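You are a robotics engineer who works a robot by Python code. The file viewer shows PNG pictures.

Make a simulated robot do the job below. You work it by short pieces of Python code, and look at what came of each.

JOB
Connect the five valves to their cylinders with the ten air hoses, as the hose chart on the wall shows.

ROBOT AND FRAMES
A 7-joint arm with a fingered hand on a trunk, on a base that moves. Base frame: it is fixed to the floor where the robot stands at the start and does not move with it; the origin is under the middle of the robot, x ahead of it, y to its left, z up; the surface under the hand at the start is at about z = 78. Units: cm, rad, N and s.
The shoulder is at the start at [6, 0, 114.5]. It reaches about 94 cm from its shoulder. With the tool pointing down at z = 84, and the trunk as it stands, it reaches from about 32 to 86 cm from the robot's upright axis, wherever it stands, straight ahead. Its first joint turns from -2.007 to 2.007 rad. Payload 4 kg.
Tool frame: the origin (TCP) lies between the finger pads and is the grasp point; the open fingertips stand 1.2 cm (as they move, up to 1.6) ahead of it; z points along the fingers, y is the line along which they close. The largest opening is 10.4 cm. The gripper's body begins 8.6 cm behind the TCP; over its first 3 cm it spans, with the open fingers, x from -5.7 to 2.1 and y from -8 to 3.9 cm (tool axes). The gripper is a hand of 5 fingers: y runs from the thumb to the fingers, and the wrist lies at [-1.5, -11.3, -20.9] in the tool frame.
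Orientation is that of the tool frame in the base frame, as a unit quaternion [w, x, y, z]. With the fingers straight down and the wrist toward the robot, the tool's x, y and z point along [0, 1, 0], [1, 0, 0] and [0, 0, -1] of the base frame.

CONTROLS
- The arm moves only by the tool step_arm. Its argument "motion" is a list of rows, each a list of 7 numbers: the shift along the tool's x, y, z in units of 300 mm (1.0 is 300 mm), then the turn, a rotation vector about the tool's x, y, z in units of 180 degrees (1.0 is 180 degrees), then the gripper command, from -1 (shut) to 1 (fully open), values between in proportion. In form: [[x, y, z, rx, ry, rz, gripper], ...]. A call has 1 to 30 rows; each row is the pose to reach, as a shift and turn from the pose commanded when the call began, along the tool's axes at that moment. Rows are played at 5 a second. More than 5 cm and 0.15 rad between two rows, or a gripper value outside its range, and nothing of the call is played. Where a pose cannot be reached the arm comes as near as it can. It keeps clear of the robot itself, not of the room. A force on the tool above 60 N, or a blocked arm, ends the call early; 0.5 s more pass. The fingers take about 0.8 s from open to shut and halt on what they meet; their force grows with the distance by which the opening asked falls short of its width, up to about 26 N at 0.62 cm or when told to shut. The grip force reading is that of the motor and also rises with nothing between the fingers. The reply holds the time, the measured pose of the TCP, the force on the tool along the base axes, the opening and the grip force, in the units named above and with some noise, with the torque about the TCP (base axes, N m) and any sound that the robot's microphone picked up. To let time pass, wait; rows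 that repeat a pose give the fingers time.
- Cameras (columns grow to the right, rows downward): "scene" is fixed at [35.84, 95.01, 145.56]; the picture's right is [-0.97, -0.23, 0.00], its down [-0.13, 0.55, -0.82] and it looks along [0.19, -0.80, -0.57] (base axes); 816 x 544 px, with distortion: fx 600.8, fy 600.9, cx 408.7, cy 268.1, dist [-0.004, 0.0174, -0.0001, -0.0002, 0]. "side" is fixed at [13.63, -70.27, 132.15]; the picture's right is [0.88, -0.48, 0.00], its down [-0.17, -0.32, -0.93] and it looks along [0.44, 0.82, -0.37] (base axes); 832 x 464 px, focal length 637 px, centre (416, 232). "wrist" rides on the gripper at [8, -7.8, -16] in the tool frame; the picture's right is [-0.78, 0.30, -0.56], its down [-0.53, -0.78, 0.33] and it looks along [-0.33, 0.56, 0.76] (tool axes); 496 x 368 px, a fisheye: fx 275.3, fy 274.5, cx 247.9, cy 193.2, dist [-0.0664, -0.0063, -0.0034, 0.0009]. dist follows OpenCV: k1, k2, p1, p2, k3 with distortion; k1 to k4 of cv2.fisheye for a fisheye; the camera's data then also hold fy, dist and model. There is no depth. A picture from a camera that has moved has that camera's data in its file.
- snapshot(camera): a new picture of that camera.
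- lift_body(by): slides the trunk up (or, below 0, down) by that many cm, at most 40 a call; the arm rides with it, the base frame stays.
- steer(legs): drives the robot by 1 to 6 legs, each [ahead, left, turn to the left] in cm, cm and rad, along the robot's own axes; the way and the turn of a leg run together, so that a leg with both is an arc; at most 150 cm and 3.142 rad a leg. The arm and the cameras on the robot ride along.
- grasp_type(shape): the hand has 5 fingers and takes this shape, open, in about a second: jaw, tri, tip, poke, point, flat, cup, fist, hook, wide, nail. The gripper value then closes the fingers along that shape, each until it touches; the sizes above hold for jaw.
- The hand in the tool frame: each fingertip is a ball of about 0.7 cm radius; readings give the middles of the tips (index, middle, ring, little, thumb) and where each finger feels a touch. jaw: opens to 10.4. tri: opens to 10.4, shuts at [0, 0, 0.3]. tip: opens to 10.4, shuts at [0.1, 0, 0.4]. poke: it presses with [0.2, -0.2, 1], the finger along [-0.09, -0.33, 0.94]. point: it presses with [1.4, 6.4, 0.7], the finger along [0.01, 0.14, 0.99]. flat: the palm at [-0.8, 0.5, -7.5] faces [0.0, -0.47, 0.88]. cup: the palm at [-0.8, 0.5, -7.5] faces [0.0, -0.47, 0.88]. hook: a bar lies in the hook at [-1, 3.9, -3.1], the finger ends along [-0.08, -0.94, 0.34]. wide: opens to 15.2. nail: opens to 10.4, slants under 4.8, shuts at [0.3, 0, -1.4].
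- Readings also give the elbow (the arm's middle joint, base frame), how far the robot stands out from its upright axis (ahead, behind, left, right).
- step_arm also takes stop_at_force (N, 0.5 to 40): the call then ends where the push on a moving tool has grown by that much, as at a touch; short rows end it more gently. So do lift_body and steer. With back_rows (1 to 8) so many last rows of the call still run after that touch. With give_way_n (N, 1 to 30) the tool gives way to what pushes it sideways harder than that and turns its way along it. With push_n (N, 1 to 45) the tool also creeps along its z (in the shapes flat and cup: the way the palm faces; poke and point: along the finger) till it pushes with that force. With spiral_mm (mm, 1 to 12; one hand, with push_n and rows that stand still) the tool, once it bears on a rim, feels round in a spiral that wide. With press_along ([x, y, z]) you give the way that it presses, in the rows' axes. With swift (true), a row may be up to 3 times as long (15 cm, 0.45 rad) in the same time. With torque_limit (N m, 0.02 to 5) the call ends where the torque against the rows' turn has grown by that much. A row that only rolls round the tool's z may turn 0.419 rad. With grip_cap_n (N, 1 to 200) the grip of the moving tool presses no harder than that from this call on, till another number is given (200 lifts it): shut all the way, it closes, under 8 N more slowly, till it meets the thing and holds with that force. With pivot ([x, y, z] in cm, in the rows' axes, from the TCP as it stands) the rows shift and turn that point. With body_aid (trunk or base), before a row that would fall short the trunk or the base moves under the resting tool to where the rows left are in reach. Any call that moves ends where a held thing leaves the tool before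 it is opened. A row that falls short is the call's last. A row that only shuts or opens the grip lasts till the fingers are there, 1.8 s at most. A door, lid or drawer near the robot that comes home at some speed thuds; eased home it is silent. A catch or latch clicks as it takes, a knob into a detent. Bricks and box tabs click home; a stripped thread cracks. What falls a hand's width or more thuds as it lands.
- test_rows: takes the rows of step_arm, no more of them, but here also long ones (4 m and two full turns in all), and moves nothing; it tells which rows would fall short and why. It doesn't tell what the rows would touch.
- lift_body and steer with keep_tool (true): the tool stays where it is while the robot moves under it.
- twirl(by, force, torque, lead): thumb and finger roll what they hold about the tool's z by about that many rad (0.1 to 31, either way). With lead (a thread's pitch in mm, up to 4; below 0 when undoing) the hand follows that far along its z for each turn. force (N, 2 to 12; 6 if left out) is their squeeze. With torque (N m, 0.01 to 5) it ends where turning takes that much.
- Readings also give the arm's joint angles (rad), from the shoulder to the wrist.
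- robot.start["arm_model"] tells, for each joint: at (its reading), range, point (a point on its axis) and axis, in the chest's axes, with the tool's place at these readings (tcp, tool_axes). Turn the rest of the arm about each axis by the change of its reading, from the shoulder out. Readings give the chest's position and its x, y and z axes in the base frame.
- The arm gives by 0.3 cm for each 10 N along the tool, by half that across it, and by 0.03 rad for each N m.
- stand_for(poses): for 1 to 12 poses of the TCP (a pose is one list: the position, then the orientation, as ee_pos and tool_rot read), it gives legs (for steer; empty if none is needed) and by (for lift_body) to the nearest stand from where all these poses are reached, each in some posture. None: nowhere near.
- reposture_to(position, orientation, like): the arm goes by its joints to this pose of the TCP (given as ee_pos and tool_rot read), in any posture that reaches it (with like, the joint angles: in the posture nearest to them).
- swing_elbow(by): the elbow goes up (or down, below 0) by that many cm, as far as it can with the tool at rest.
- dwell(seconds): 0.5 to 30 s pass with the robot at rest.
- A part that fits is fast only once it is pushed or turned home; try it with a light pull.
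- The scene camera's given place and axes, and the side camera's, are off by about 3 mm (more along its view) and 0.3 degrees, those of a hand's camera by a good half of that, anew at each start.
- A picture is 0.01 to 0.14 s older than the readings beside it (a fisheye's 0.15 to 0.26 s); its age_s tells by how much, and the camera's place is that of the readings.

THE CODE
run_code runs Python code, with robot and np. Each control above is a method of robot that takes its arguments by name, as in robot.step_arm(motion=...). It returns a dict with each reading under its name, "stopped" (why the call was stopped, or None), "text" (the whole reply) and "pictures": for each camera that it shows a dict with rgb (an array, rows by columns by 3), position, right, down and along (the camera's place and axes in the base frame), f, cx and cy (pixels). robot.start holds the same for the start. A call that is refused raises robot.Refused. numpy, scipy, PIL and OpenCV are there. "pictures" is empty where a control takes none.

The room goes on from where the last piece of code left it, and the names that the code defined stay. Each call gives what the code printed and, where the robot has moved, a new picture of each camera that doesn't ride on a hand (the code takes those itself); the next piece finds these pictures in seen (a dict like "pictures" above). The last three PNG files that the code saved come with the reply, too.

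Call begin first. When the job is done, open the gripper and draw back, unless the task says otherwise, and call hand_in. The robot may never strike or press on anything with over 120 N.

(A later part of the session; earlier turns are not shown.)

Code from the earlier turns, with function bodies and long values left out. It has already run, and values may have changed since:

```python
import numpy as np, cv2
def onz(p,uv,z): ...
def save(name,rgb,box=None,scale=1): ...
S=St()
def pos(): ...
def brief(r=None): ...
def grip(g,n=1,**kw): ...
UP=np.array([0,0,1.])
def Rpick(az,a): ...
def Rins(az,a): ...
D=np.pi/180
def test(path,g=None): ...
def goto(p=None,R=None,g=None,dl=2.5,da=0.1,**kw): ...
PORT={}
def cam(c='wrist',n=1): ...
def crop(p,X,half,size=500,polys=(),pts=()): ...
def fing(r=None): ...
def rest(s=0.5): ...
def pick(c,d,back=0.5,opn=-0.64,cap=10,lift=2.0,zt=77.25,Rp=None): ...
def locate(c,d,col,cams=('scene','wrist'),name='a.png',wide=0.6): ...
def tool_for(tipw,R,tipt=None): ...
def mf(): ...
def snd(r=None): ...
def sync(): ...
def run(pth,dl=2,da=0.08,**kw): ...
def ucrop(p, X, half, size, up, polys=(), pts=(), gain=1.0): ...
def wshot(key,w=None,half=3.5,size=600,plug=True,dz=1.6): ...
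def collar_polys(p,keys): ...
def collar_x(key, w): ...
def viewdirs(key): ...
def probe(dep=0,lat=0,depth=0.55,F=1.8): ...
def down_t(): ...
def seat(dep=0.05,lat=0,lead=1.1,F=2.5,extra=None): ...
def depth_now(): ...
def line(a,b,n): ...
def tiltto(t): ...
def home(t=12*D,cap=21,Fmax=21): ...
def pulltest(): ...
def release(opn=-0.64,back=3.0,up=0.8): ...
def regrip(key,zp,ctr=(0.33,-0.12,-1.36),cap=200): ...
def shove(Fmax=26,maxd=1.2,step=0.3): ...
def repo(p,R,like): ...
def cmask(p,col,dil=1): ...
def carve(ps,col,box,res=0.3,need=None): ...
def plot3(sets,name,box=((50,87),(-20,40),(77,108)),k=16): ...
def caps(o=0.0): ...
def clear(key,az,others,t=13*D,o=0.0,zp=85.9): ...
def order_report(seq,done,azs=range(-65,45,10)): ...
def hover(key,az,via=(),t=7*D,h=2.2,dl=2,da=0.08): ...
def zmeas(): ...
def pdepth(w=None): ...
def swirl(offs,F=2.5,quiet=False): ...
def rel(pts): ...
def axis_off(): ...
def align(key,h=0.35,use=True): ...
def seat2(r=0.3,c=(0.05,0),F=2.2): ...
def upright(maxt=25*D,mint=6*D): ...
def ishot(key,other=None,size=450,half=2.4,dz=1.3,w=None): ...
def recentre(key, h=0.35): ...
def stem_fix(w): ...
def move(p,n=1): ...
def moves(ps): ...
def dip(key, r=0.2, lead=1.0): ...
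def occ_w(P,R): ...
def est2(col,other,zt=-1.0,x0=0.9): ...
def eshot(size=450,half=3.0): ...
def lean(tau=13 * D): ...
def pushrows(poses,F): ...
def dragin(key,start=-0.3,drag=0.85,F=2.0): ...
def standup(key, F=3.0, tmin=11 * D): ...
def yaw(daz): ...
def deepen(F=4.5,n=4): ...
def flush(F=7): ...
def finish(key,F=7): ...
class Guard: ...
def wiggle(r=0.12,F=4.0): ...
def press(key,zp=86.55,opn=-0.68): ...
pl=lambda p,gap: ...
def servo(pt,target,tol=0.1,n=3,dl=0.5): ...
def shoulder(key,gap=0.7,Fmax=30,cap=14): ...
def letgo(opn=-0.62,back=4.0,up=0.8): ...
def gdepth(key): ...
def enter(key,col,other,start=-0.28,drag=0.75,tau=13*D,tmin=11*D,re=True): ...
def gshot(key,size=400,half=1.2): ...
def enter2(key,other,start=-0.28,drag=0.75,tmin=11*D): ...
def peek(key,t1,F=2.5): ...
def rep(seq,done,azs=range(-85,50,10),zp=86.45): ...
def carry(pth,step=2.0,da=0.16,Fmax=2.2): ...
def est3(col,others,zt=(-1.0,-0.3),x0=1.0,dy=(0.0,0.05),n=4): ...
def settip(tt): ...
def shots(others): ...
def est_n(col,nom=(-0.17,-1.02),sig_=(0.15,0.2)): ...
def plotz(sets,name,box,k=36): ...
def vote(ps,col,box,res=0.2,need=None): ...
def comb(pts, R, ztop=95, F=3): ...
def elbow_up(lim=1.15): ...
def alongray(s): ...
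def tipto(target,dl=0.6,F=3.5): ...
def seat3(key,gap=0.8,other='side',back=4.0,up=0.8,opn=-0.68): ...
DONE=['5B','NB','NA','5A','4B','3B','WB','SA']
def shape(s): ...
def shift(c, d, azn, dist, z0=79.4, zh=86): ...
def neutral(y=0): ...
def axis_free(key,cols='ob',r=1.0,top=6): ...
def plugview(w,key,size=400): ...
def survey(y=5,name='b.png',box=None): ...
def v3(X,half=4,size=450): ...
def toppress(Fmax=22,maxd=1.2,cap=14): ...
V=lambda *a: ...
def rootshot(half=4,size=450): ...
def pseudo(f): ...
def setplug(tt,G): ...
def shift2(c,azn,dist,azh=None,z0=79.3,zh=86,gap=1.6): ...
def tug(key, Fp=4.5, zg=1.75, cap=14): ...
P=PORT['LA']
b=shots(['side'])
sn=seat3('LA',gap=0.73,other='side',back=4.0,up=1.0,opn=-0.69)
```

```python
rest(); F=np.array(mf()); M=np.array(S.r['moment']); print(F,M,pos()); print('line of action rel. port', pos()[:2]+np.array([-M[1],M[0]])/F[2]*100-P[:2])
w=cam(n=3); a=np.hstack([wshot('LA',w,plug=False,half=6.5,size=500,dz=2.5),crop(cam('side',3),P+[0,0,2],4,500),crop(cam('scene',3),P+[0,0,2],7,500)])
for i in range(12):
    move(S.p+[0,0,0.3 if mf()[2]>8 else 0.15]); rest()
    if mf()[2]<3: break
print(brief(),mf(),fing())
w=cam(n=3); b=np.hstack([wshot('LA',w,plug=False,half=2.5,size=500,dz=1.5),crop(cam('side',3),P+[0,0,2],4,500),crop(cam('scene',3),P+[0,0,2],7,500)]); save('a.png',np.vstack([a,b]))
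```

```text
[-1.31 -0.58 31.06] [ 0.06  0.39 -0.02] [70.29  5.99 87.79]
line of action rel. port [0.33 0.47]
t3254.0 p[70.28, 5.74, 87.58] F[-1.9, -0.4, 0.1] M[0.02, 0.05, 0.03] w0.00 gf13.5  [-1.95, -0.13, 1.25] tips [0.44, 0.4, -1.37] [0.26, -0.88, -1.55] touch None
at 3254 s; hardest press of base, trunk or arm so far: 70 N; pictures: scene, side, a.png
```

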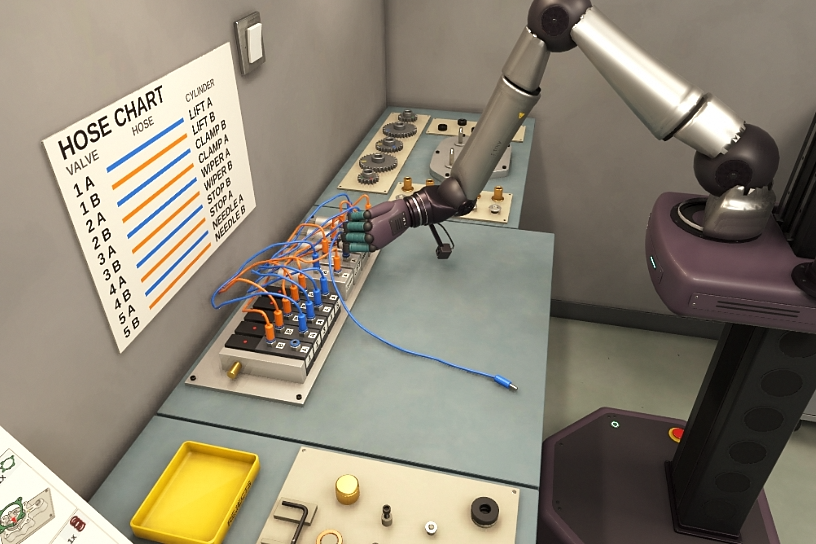

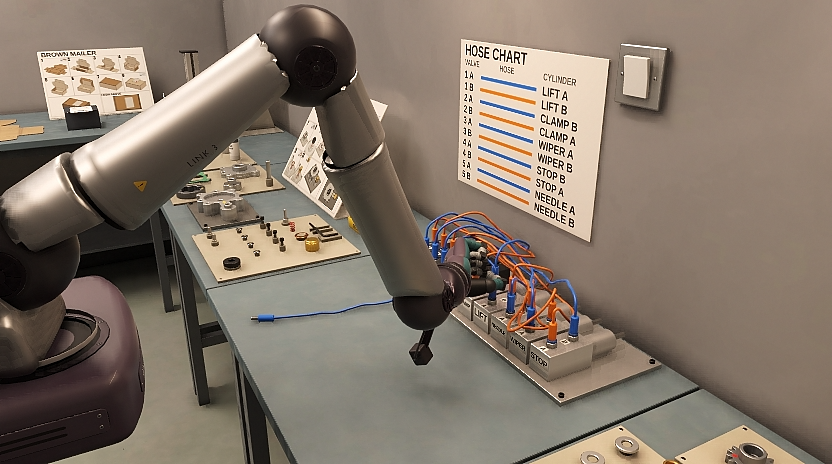

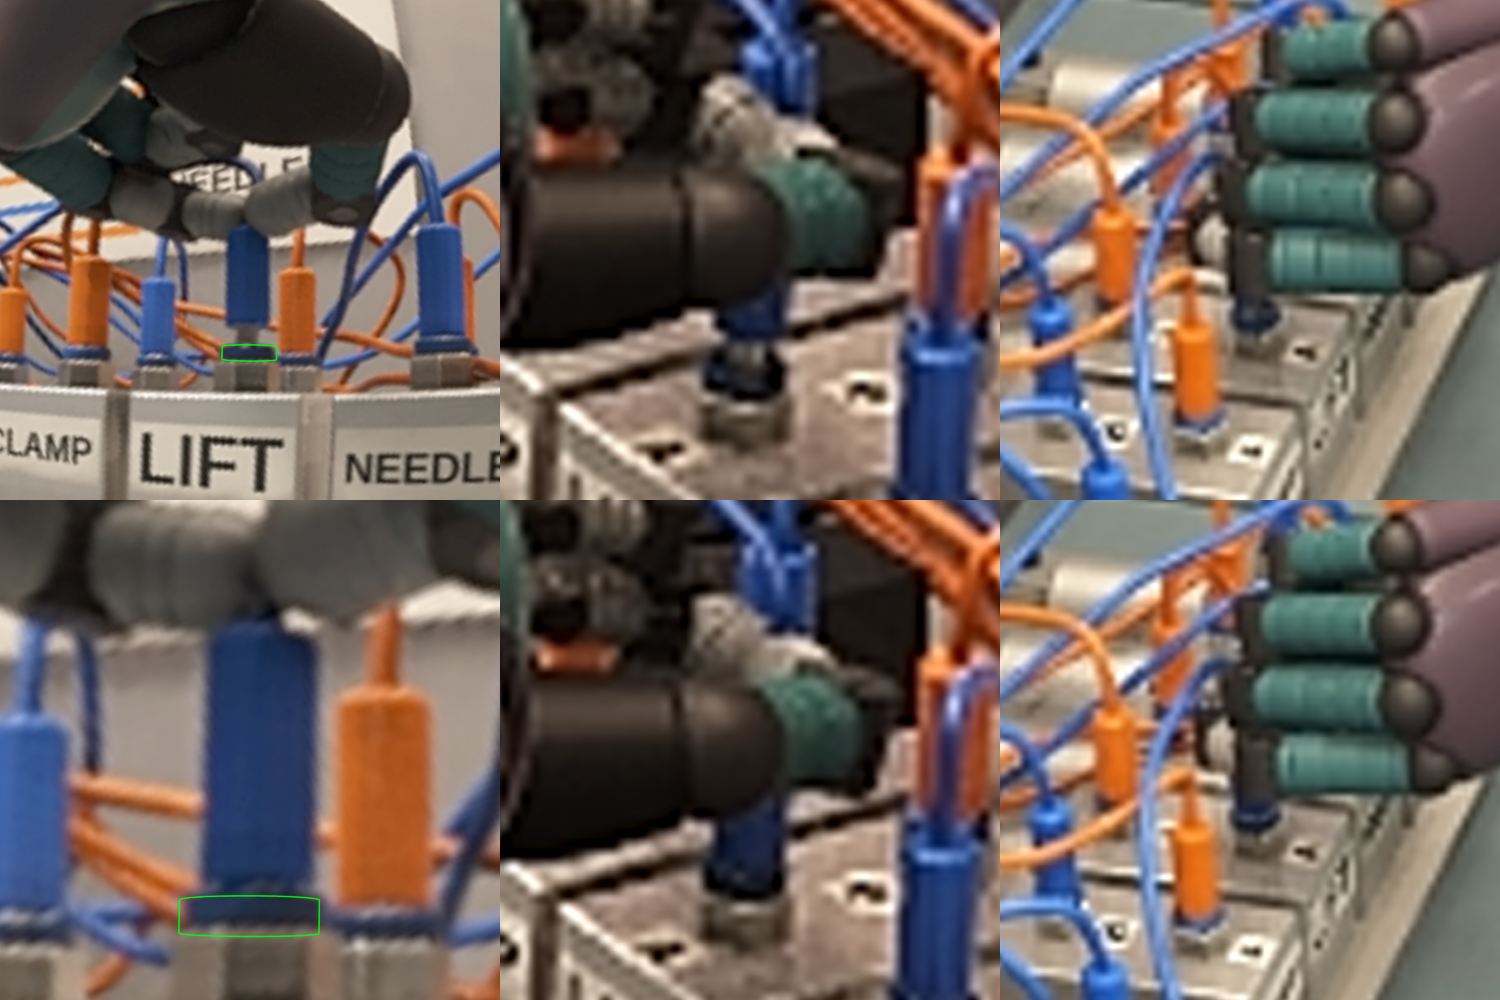

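```python
servo((0.33,-0.17,-1.55),P+[0,0,3.5]); print(mf())
z0=pos()[2]
for i in range(10):
    s=move(S.p+[0,0,-0.22]); rest(); s+=snd(); print('%.2f'%(z0-pos()[2]),mf(),s)
    if mf()[2]>17: break
move(S.p+[0,0,mf()[2]*0.065+0.1],3); grip(-0.69,3); rest(); sync()
save('a.png',tug('LA',zg=2.0))
```

```text
[-1.95, -0.13, 1.25]
0.08 [-2.23, -0.81, 5.09] []
0.03 [-3.26, -1.47, 8.37] []
0.06 [-3.55, -1.56, 11.14] []
0.31 [-2.6, -1.22, 16.6] []
0.34 [-2.38, -1.24, 18.72] []
t3266.6 p[70.0, 5.78, 86.3] F[0.3, 1.7, 0.4] M[0.07, -0.02, -0.01] w0.45 gf14.1  [0.39 1.04 0.13] tips [0.8, 0.95, -1.21] [0.3, -1.23, -1.54] touch [[0.97, 0.27, -0.88], None, None, None, [0.6, -0.74, -1.07]]
LA pull [-0.33, -0.61, -4.94] rose 0.02 | push [0.48, 2.92, 9.25]
at 3274 s; hardest press of base, trunk or arm so far: 70 N; pictures: scene, side, a.png
```

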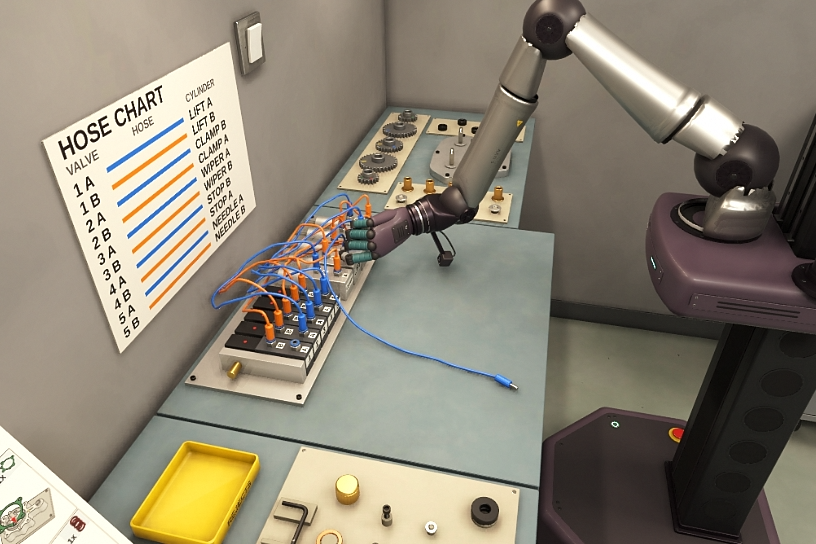

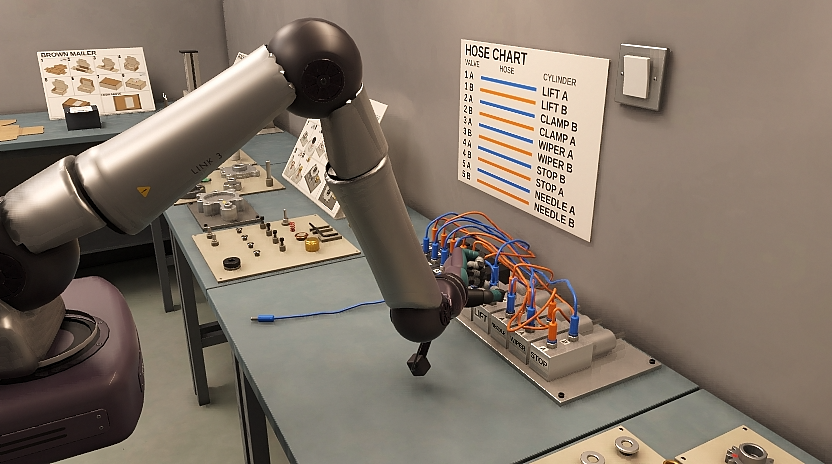

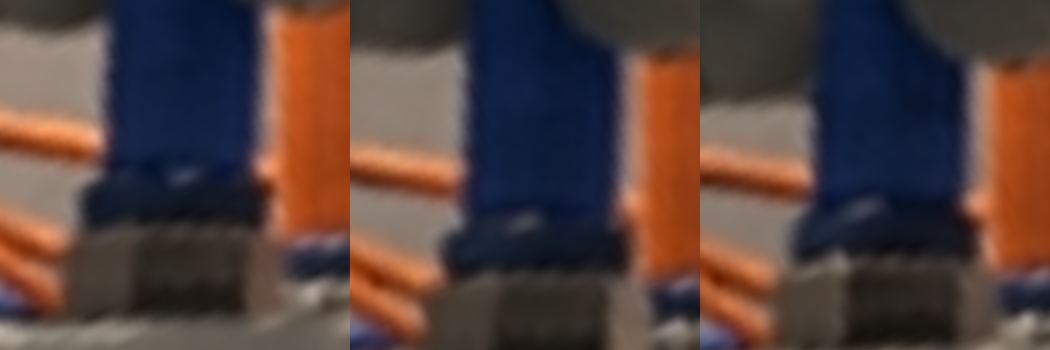

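```python
z=letgo(opn=-0.67,back=4.0,up=1.5); DONE.append('LA'); rest(); w=cam(n=4); save('b.png',np.hstack([plugview(w,k,320) for k in ('CA','CB','LA','LB','NA')]))
run([(V(58,5,100),S.R)]); neutral(18); shape('nail')
X=np.array(onz(cam('scene',2),(503,382),78.5)); print(X)
ok=run([(V(44,25,94),Rpick(120*D,0)),(np.r_[X[:2]+[0.5,0],86],Rpick(152*D,0))]); elbow_up(); rest()
c,d=locate(X,V(-0.87,0.5,0),'b',cams=('scene','wrist'),wide=1.2); print(S.r['joint angles'])
```

```text
released t3280.7 p[65.83, 5.76, 87.9] F[0.1, 0.2, -0.6] M[0.05, -0.02, -0.04] w1.69 gf0.0 
reposture t3290.0 p[53.07, 18.01, 106.99] F[0.0, -0.1, 0.4] M[0.0, -0.02, -0.02] w1.69 gf0.0  [-0.635, 0.199, -0.234, 1.765, -0.354, 0.616, 0.653] [11.5, 4.03, 141.23]
[36.64 26.76 78.5 ]
elbow [24.34, -0.84, 136.84] [0.047, 0.557, 0.656, 2.217, -0.503, -0.08, -0.131]
plug [36.54 26.43 78.46] [-0.9   0.44  0.  ] az 154 q 0.12
[0.047, 0.557, 0.656, 2.217, -0.503, -0.079, -0.131]
at 3295 s; hardest press of base, trunk or arm so far: 70 N; pictures: scene, side, b.png, a.png
```

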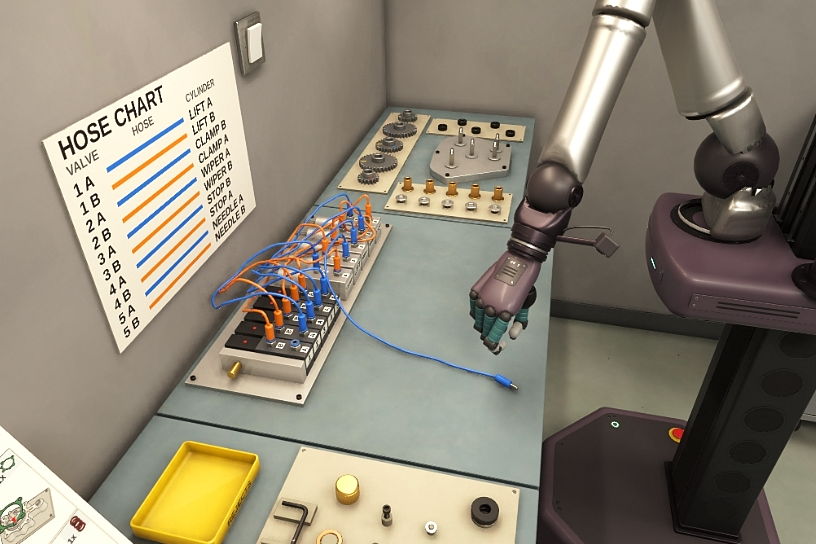

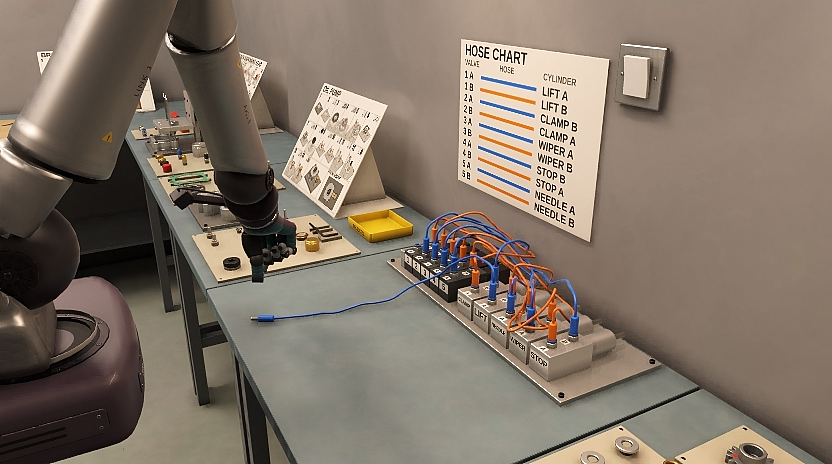

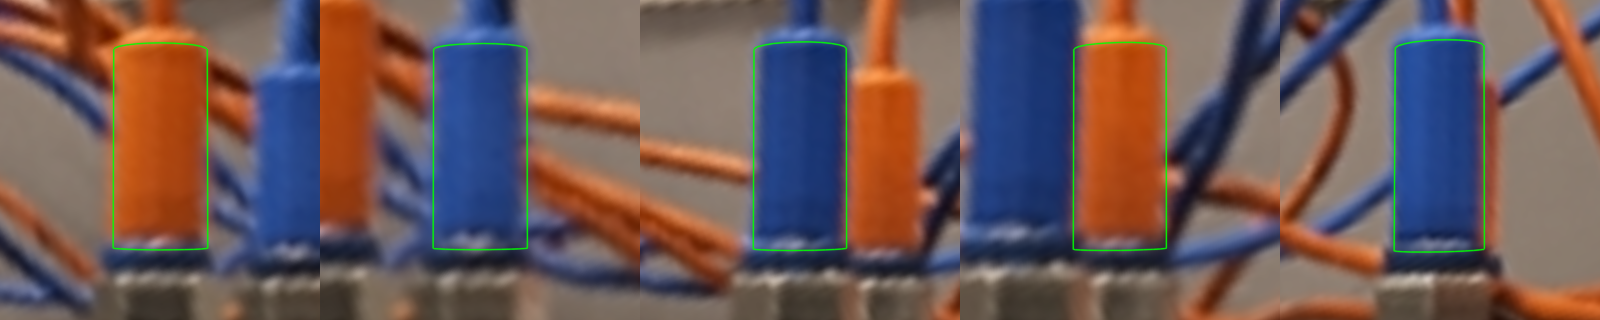

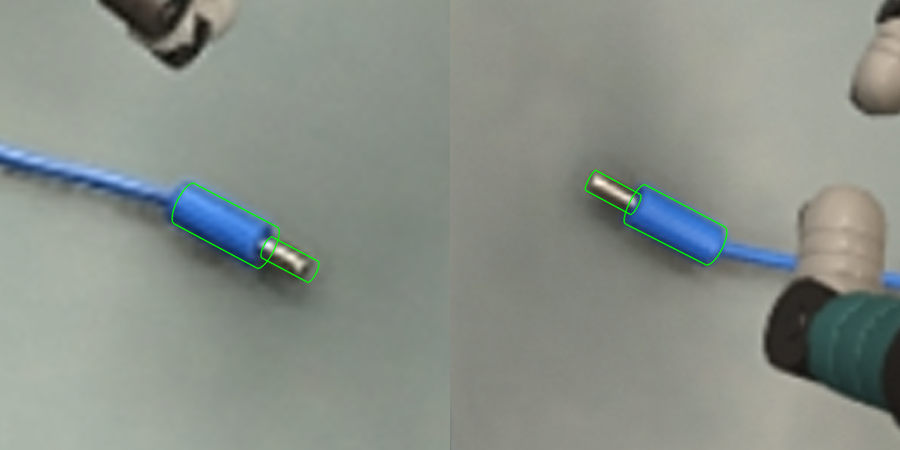

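```python
ok=pick(c,d,back=0.6,opn=-0.66); print(ok,S.r['joint angles'])
if ok and S.r['gripper_force']>8:
    ok=run([(S.p+[0,0,1.5],Rpick(168*D,0)),(S.p+[1.5,-0.3,5],Rpick(168*D,0)),(V(43,25,90),Rpick(168*D,0)),(V(50,24,98),Rins(0*D,50*D))],dl=1.3); rest(); elbow_up(); print(ok,brief(),fing(),mf())
    save('a.png',rootshot(6,400))
```

```text
!! follow ended: ep 0.53 er 0.002 t3301.3 p[37.57, 26.22, 77.38] F[-0.3, 0.0, 0.2] M[0.02, 0.02, -0.01] w1.78 gf0.1 STOP stopped in row 8: the force on the tool changed by as much as was asked; the commanded pose now lies on the row's line, as far along as the tool got
down t3301.3 p[37.57, 26.22, 77.38] F[-0.3, 0.0, 0.2] M[0.02, 0.02, -0.01] w1.78 gf0.1 STOP stopped in row 8: the force on the tool changed by as much as was asked; the commanded pose now lies on the row's line, as far along as the tool got tips [0.26, 1.61, -1.36] [0.25, -1.58, -1.48] touch [[0.64, 1.19, -0.67], None, None, None, None]
shut t3302.7 p[37.6, 26.11, 77.37] F[-0.5, 0.9, 0.9] M[0.02, -0.03, -0.01] w0.89 gf4.7  tips [0.29, 0.99, -1.46] [0.31, -1.36, -1.6] touch [[0.35, 0.53, -1.45], None, None, None, [0.27, -0.67, -1.47]]
up t3304.8 p[37.7, 26.19, 79.31] F[0.2, 0.2, 0.4] M[0.01, -0.01, -0.03] w0.58 gf9.8  tips [0.35, 0.85, -1.37] [0.36, -1.13, -1.6] touch [[0.29, 0.48, -1.27], None, None, None, [0.37, -0.52, -1.46]]
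True [-0.093, 0.75, 0.452, 2.18, -0.513, -0.26, -0.23]
elbow [16.57, -0.44, 140.21] [0.037, 0.311, 0.463, 2.108, -1.288, -0.283, -0.075]
True t3312.5 p[50.0, 23.81, 97.96] F[0.8, -0.5, -0.5] M[-0.02, -0.04, -0.03] w0.57 gf10.4  tips [0.35, 0.85, -1.37] [0.37, -1.22, -1.48] touch [[0.31, 0.42, -1.1], None, None, None, [0.32, -0.57, -1.29]] [-0.03, 0.24, -0.2]
at 3312 s; hardest press of base, trunk or arm so far: 70 N; pictures: scene, side, a.png
```

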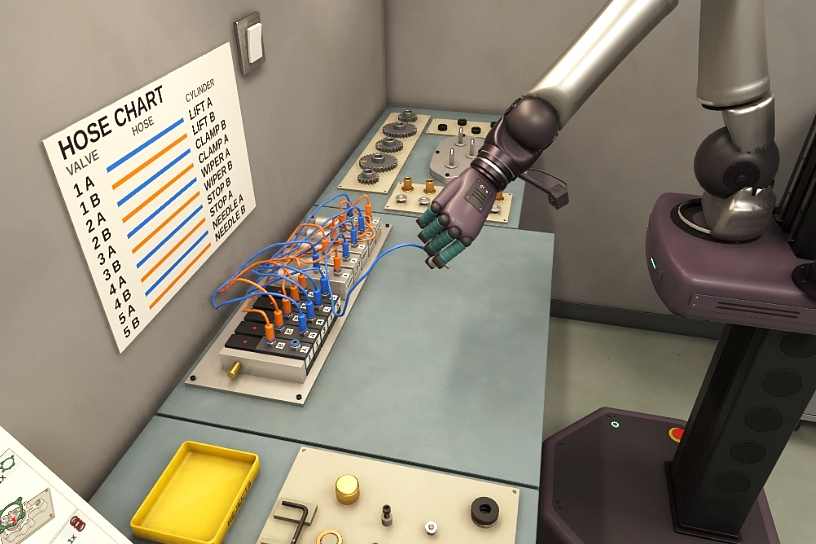

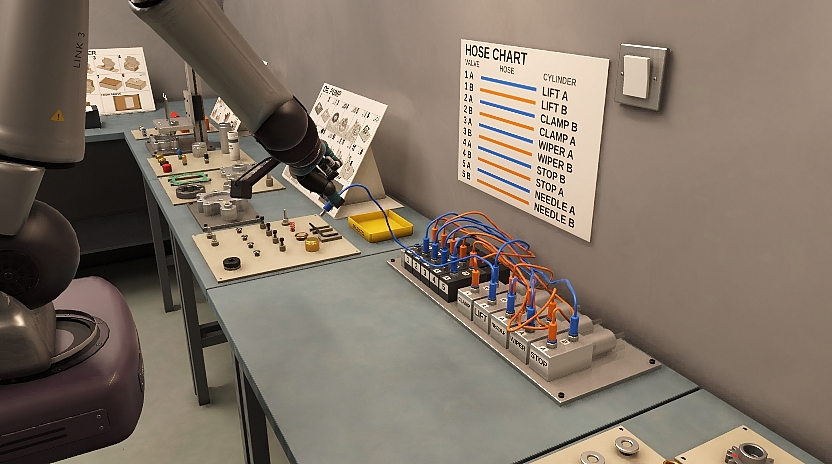

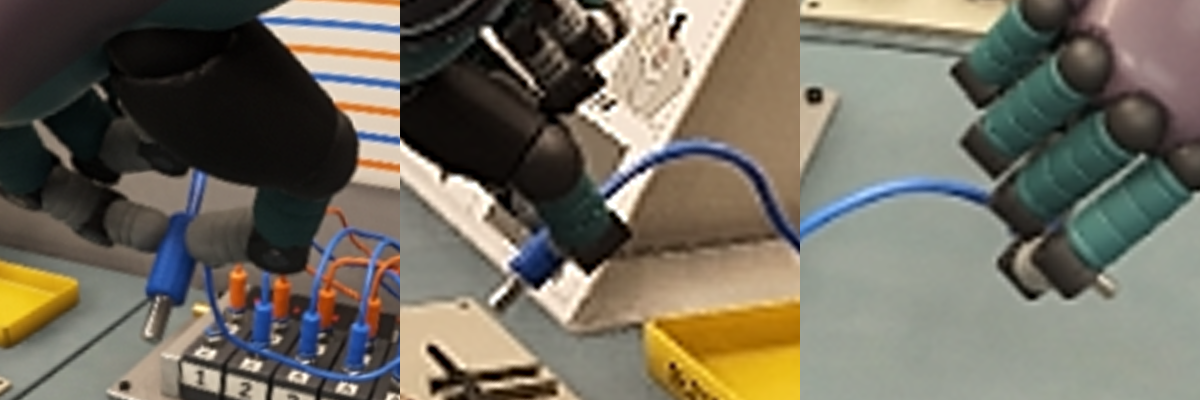

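```python
ok=carry([([57,24,108],Rins(0*D,35*D)),([68,27,114],Rins(0*D,25*D)),([78,30,112],Rins(-15*D,22*D))],step=2.0); elbow_up()
a=crop(cam('side',2),[76,20,99],20,500)
Ra=Rins(-50*D,17*D); P=PORT['1A']; pt=tool_for(P+[0,0,2.5],Ra)
pth=[(V(79,30,106),Rins(-25*D,20*D)),(V(78,31,101),Rins(-40*D,18*D)),(V(73,32,99),Ra),(V(69,31.5,96),Ra)]
print(test(pth+[(pt,Ra),(pt-[0,0,3.5],Rins(-50*D,12*D))])['text'][:100])
ok=ok and carry(pth,step=2.0); elbow_up(1.2)
est_n('b'); save('a.png',shots(['side'])); save('b.png',np.hstack([a,crop(cam('scene',2),[74,20,88],16,500),wshot('1A',S.w,half=8,size=500,dz=3)]))
```

```text
carried t3333.2 p[77.93, 29.98, 111.91] F[0.3, 0.0, -0.6] M[-0.01, 0.0, -0.02] w0.55 gf9.9  [-0.44, -0.11, -0.21] tips [0.35, 0.85, -1.37] [0.45, -1.22, -1.58] touch [[0.31, 0.54, -1.17], None, None, None, [0.41, -0.64, -1.43]] [-0.532, 0.723, -0.162, 1.201, -0.785, -0.059, -0.45]
elbow [26.1, 11.64, 132.94] [-0.532, 0.723, -0.162, 1.201, -0.785, -0.059, -0.45]
every row is in reach
fingertips at the last pose, as now bent (base frame): [[69.8, 31.2, 86.0], [6
carried t3346.8 p[68.75, 31.44, 95.85] F[-1.0, -0.2, 0.9] M[-0.03, 0.02, 0.01] w0.56 gf9.9  [0.0, 0.23, -0.21] tips [0.35, 0.85, -1.37] [0.45, -1.22, -1.58] touch [[0.26, 0.53, -1.09], None, None, None, [0.38, -0.62, -1.43]] [-1.354, 1.464, -1.318, 1.241, -0.051, 0.347, 0.127]
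elbow [24.78, 23.47, 124.94] [-0.901, 1.025, -0.251, 1.237, -1.609, 0.831, 0.866]
tip_t [ 3.76 -0.37 -1.02] d_t [ 1.   -0.04  0.01] q 0.26
stem fix -0.02 (score 144) tip_t [ 3.76 -0.35 -1.03]
est_n tip [ 3.72 -0.29 -0.91] miss 0.16
at 3350 s; hardest press of base, trunk or arm so far: 70 N; pictures: scene, side, a.png, b.png
```

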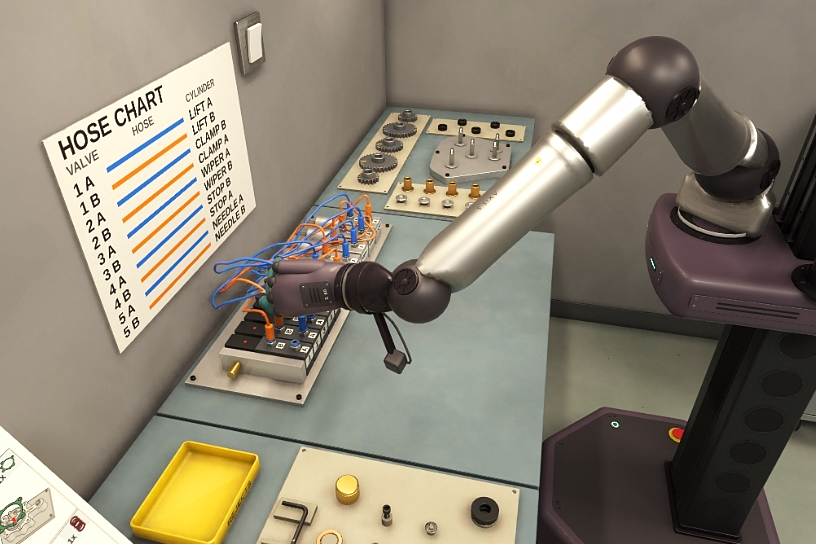

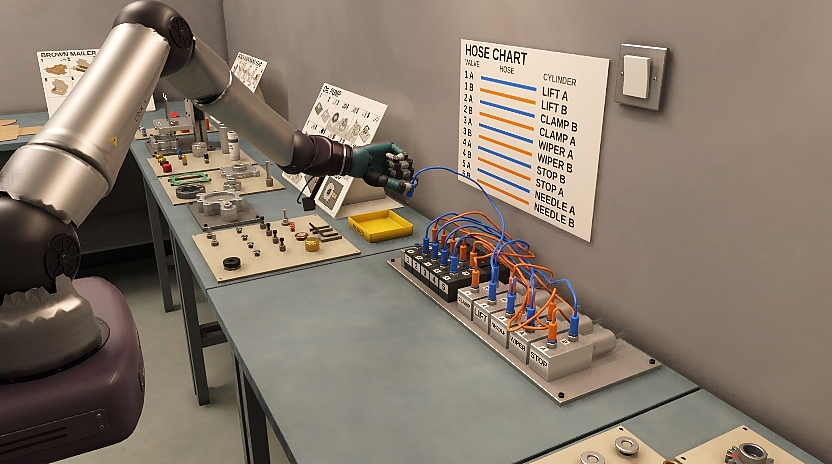

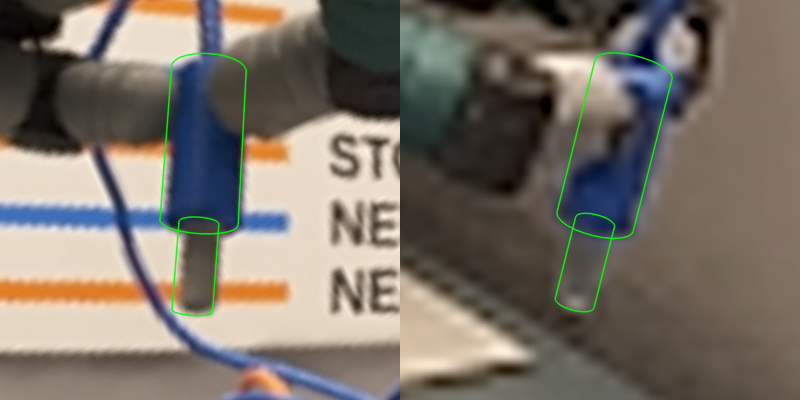

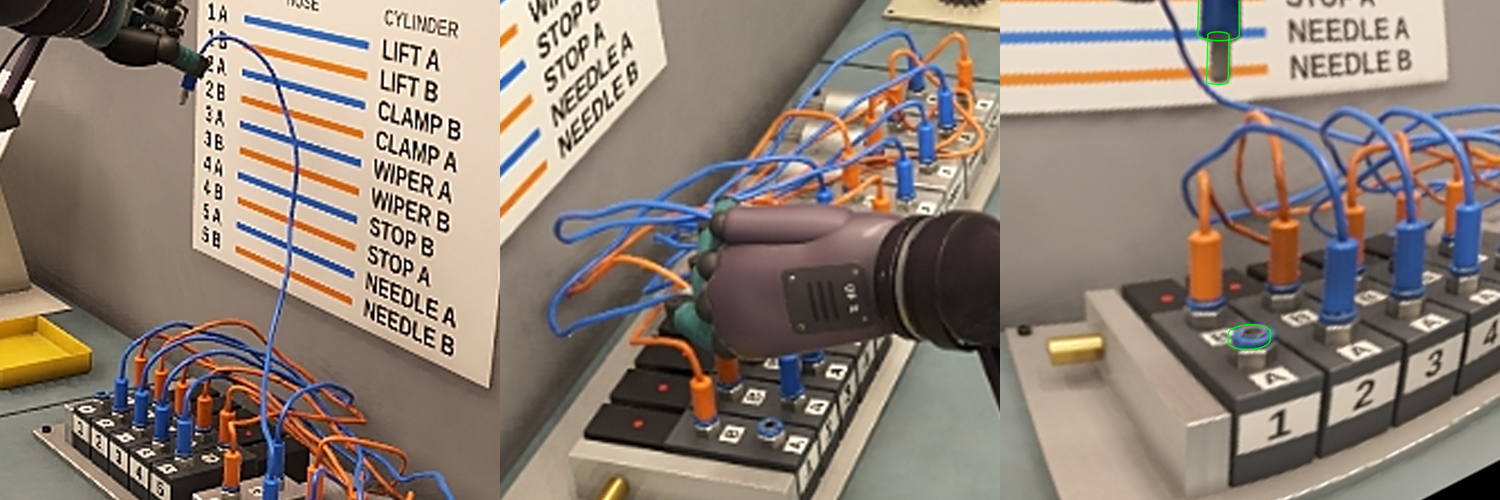

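```python
lean(13*D); tipto(P+[-0.6,0.6,5],dl=1.0); tipto(P+[-0.3,0.3,1.3],dl=0.5); elbow_up(1.3)
est_n('b'); lean(13*D); est_n('b'); save('a.png',shots(['side'])); save('b.png',np.hstack([crop(cam('side',2),[70,30,87],8,500),wshot('1A',S.w,half=6,size=500,dz=2)])); print(S.r['joint angles'],fing())
```

```text
t 16.6 lean [-0.15  0.17 -0.97] camera low at home 80.4
tip at [68.1  31.63 89.06] [-0.08, 0.07, 0.06] 0.55
tip at [68.39 31.56 85.34] [0.02, 0.16, 0.01] 0.55
elbow [26.33, 25.15, 120.21] [-0.887, 1.18, -0.272, 1.203, -1.703, 0.846, 1.065]
tip_t [ 3.73 -0.33 -1.02] d_t [ 1.   -0.03  0.01] q 0.14
stem fix 0.06 (score 117) tip_t [ 3.73 -0.4  -0.98]
est_n tip [ 3.7  -0.34 -0.87] miss 0.23
t 17.2 lean [-0.14  0.18 -0.97] camera low at home 80.5
tip_t [ 3.73 -0.32 -1.01] d_t [ 1.   -0.02  0.01] q 0.13
stem fix 0.06 (score 97) tip_t [ 3.72 -0.39 -0.98]
est_n tip [ 3.69 -0.33 -0.87] miss 0.22
[-0.885, 1.173, -0.276, 1.213, -1.716, 0.84, 1.105] tips [0.35, 0.85, -1.37] [0.45, -1.22, -1.58] touch [[0.34, 0.42, -1.09], None, None, None, [0.46, -0.62, -1.34]]
at 3357 s; hardest press of base, trunk or arm so far: 70 N; pictures: scene, side, a.png, b.png
```

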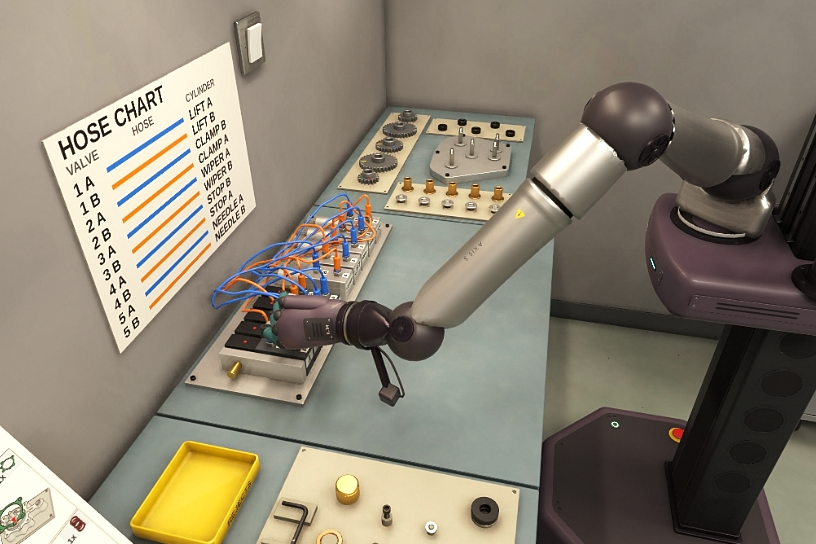

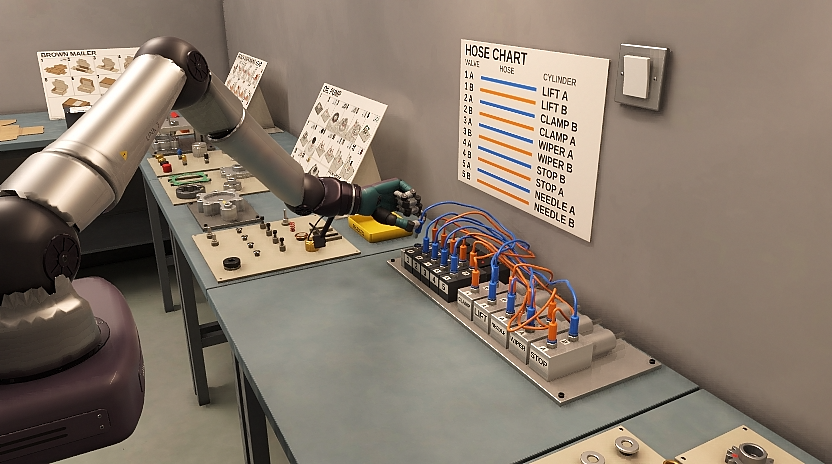

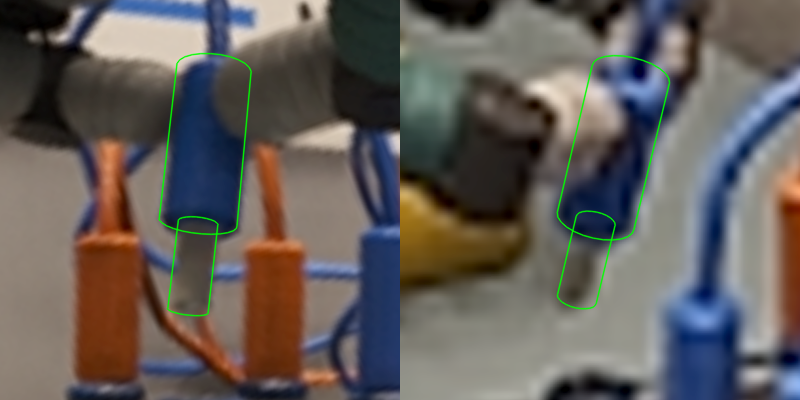

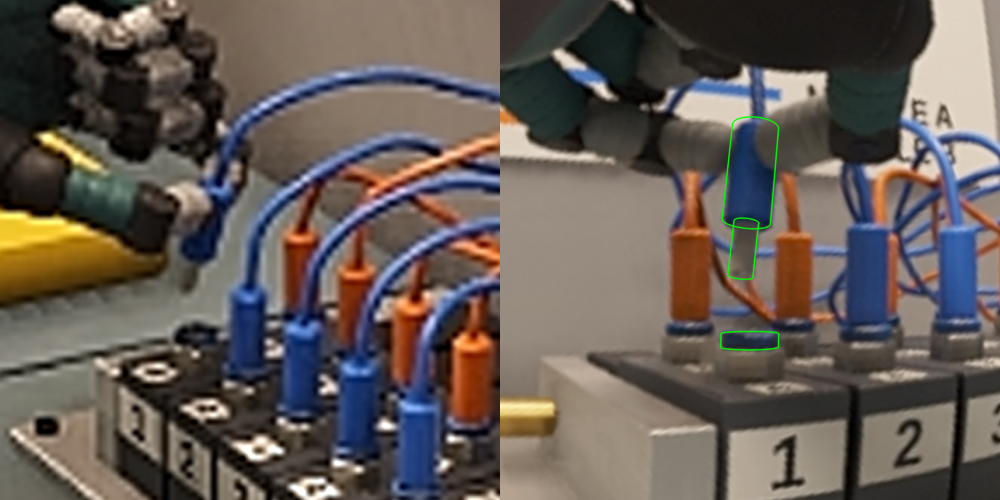

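```python
dp=enter2('1A','side',start=-0.28,drag=0.70,tmin=13*D); print(brief())
```

```text
dragged: depth 0.32 [-0.73, 0.33, 1.56]
stood up by [-0.72  0.76] depth 0.47 [-0.39, -0.55, 3.19]
off axis [-0.03 -0.14]
wiggled [-0.28, -0.61, 3.43] z 87.03
depth 0.56 tips [0.43, 0.92, -1.24] [0.29, -1.18, -1.51] touch [[0.22, 0.42, -1.2], None, None, None, [0.44, -0.74, -1.06]] [-0.915, 1.253, -0.305, 1.175, -1.728, 0.899, 1.122]
t3374.4 p[69.56, 30.29, 87.03] F[0.3, 0.2, 2.6] M[0.0, 0.09, 0.04] w0.50 gf9.8
at 3374 s; hardest press of base, trunk or arm so far: 70 N; pictures: scene, side, a.png
```

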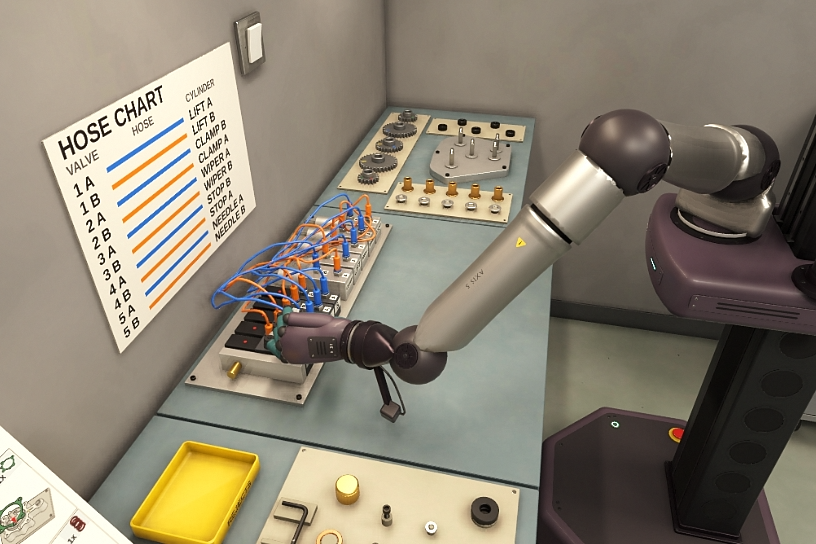

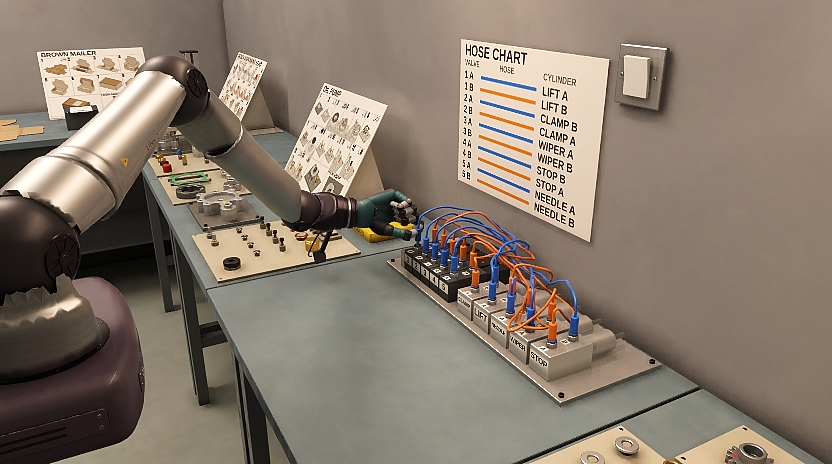

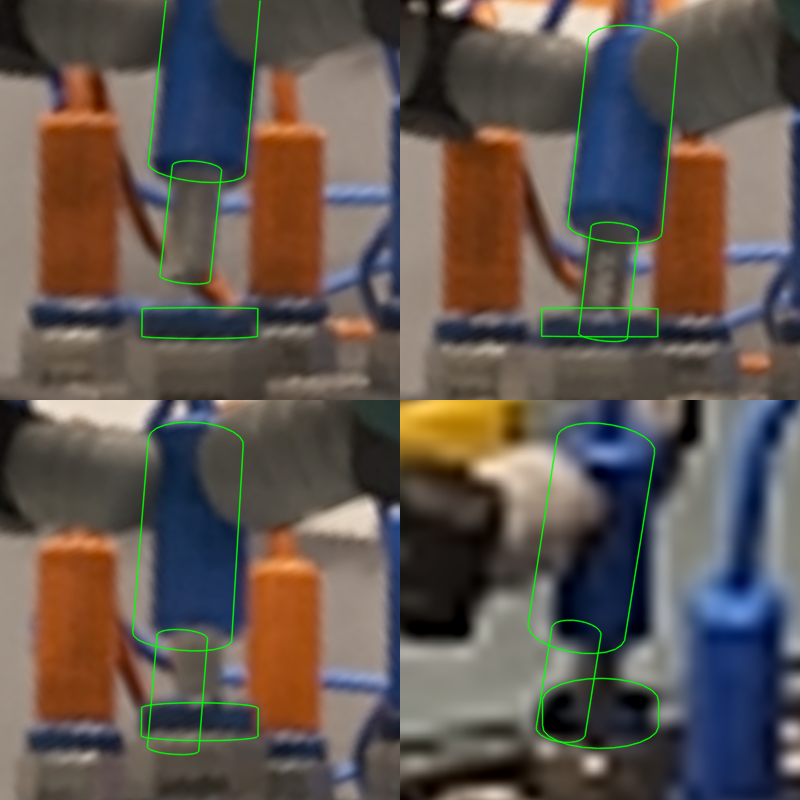

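```python
wiggle(r=0.1,F=5.0); dp=gdepth('1A'); print('depth %.2f'%dp,fing()); save('b.png',wshot('1A',plug=False,half=2.4,size=400,dz=1.3))
sn=seat3('1A',gap=0.8,other='side',back=4.0,up=1.0)
```

```text
wiggled [-0.61, 0.52, 4.9] z 86.73
depth 0.83 tips [0.52, 0.83, -1.46] [0.29, -1.18, -1.51] touch [[0.26, 0.41, -1.11], None, None, None, [0.46, -0.61, -1.19]]
left [ 0.12 -0.1   0.06]
t3387.9 p[69.78, 29.95, 88.22] F[1.1, 1.3, 0.7] M[0.03, -0.03, -0.02] w0.01 gf13.9  [0.77, 1.47, 0.95] tips [0.33, 0.25, -1.51] [0.23, -1.1, -1.64] touch None
 push 0.00 [0.65, 0.5, 3.8] [] w 0.01
 push 0.15 [1.03, 0.83, 6.84] [] w 0.01
 push 0.25 [1.34, 0.83, 9.9] [] w 0.01
 push 0.35 [1.54, 0.7, 11.18] [] w 0.01
 push 0.46 [1.52, 1.42, 15.03] [] w 0.01
 push 0.58 [2.53, 1.74, 16.88] [] w 0.01
 push 1.04 [2.71, 1.98, 13.15] ['heard: snap'] w 0.01
tips [0.4, 0.3, -1.43] [0.12, -0.73, -1.6] touch [[0.87, -0.13, -1.49], None, None, None, [0.74, -0.78, -1.52]]
SNAP
released t3400.9 p[67.35, 33.01, 88.52] F[0.3, -0.1, -0.4] M[-0.02, 0.0, 0.0] w1.84 gf0.1
at 3401 s; hardest press of base, trunk or arm so far: 70 N; pictures: scene, side, b.png, a.png
```

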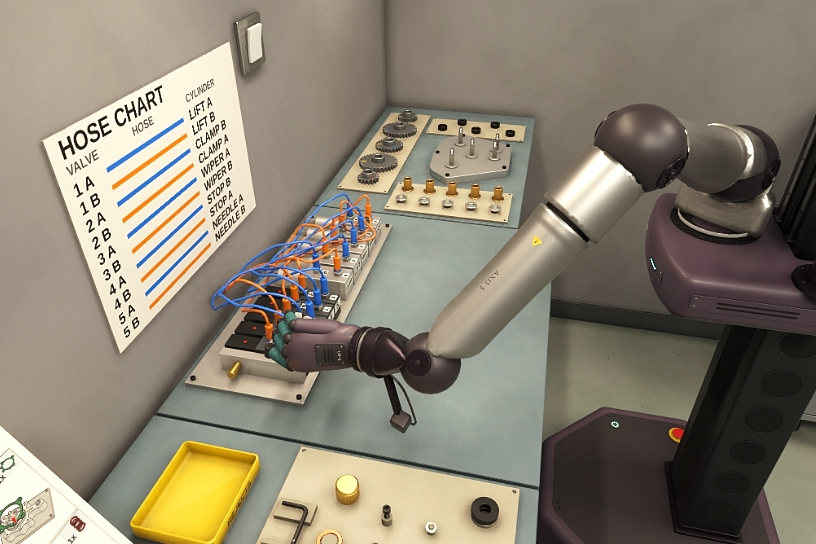

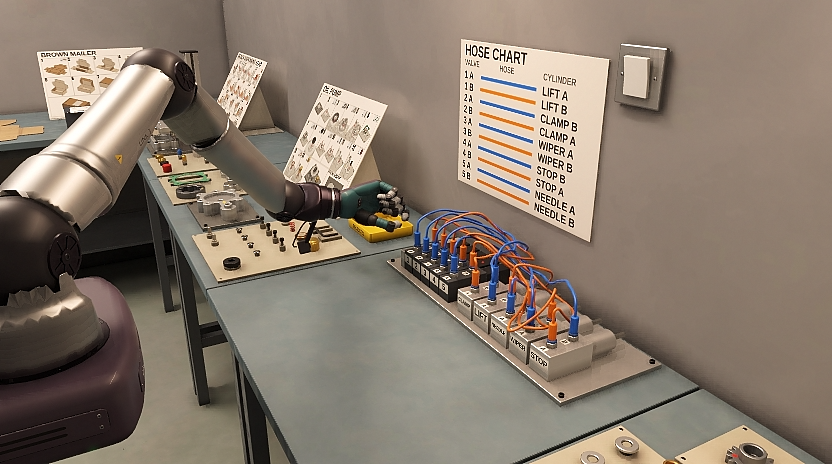

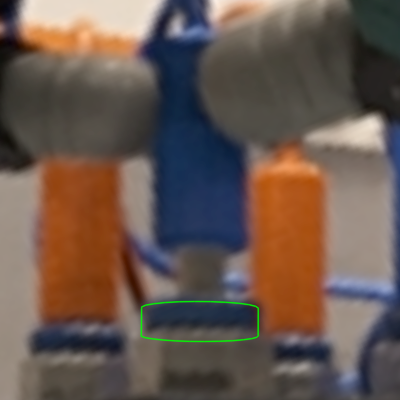

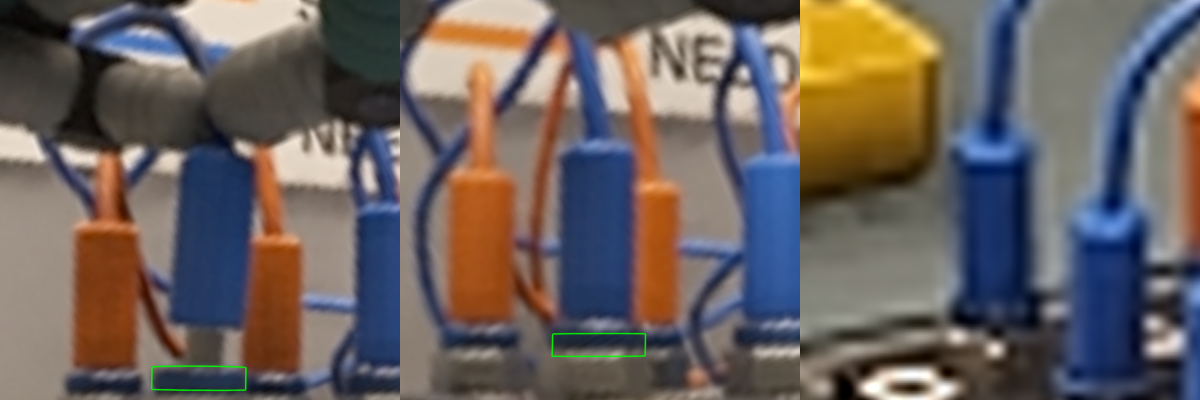

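```python
def lab(im,t):
    im=np.ascontiguousarray(im.astype(np.uint8)); cv2.putText(im,t,(5,22),cv2.FONT_HERSHEY_SIMPLEX,0.8,(255,255,0),2); return im
import cv2
def pv(w,k,size=300): return lab(ucrop(w,PORT[k]+[0,0,1.1],2.1,size,UP)[0],k)
goto(S.p+[-3,1,1.5],dl=1); WS=[]
for y in (33,27,21):
    run([(V(62,y,89.3),Rins(-20*D,14*D))]); elbow_up(1.2); rest(0.8); WS.append(cam(n=5)); print(WS[-1]['position'],S.r['joint angles'])
save('a.png',np.vstack([ucrop(w,[69,24.3,85.3],10,1500,UP)[0][540:940] for w in WS]))
```

```text
elbow [22.08, 24.33, 125.75] [-0.991, 0.988, -0.349, 1.73, -2.608, 0.843, 1.752]
[42.91 31.67 85.41] [-0.99, 0.986, -0.349, 1.73, -2.608, 0.843, 1.752]
elbow [23.84, 22.16, 127.52] [-0.897, 0.941, -0.347, 1.862, -2.77, 0.934, 1.855]
[42.87 25.65 85.49] [-0.897, 0.941, -0.347, 1.862, -2.768, 0.934, 1.854]
REFUSED would fall short: row 1 (row 1: joint 5 at its end (1 is at the shoulder); short by 2.2 cm and 0.0 rad; another posture of the arm reaches the last pose; with body_aid the robot looks for a place from which the rows are in reach)
fingertips at the last pose, as now bent (base frame): [[61.3, 23.1, 89.3], [57.7, 22.2, 91.3], [57.2, 22.0, 93.1], [56.8, 22.1, 94.3], [59.9, 20.0, 89.4]]
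elbow [23.84, 22.16, 127.52] [-0.897, 0.941, -0.347, 1.862, -2.768, 0.934, 1.854]
[42.87 25.65 85.48] [-0.897, 0.941, -0.347, 1.862, -2.768, 0.934, 1.854]
at 3408 s; hardest press of base, trunk or arm so far: 70 N; pictures: scene, side, a.png
```

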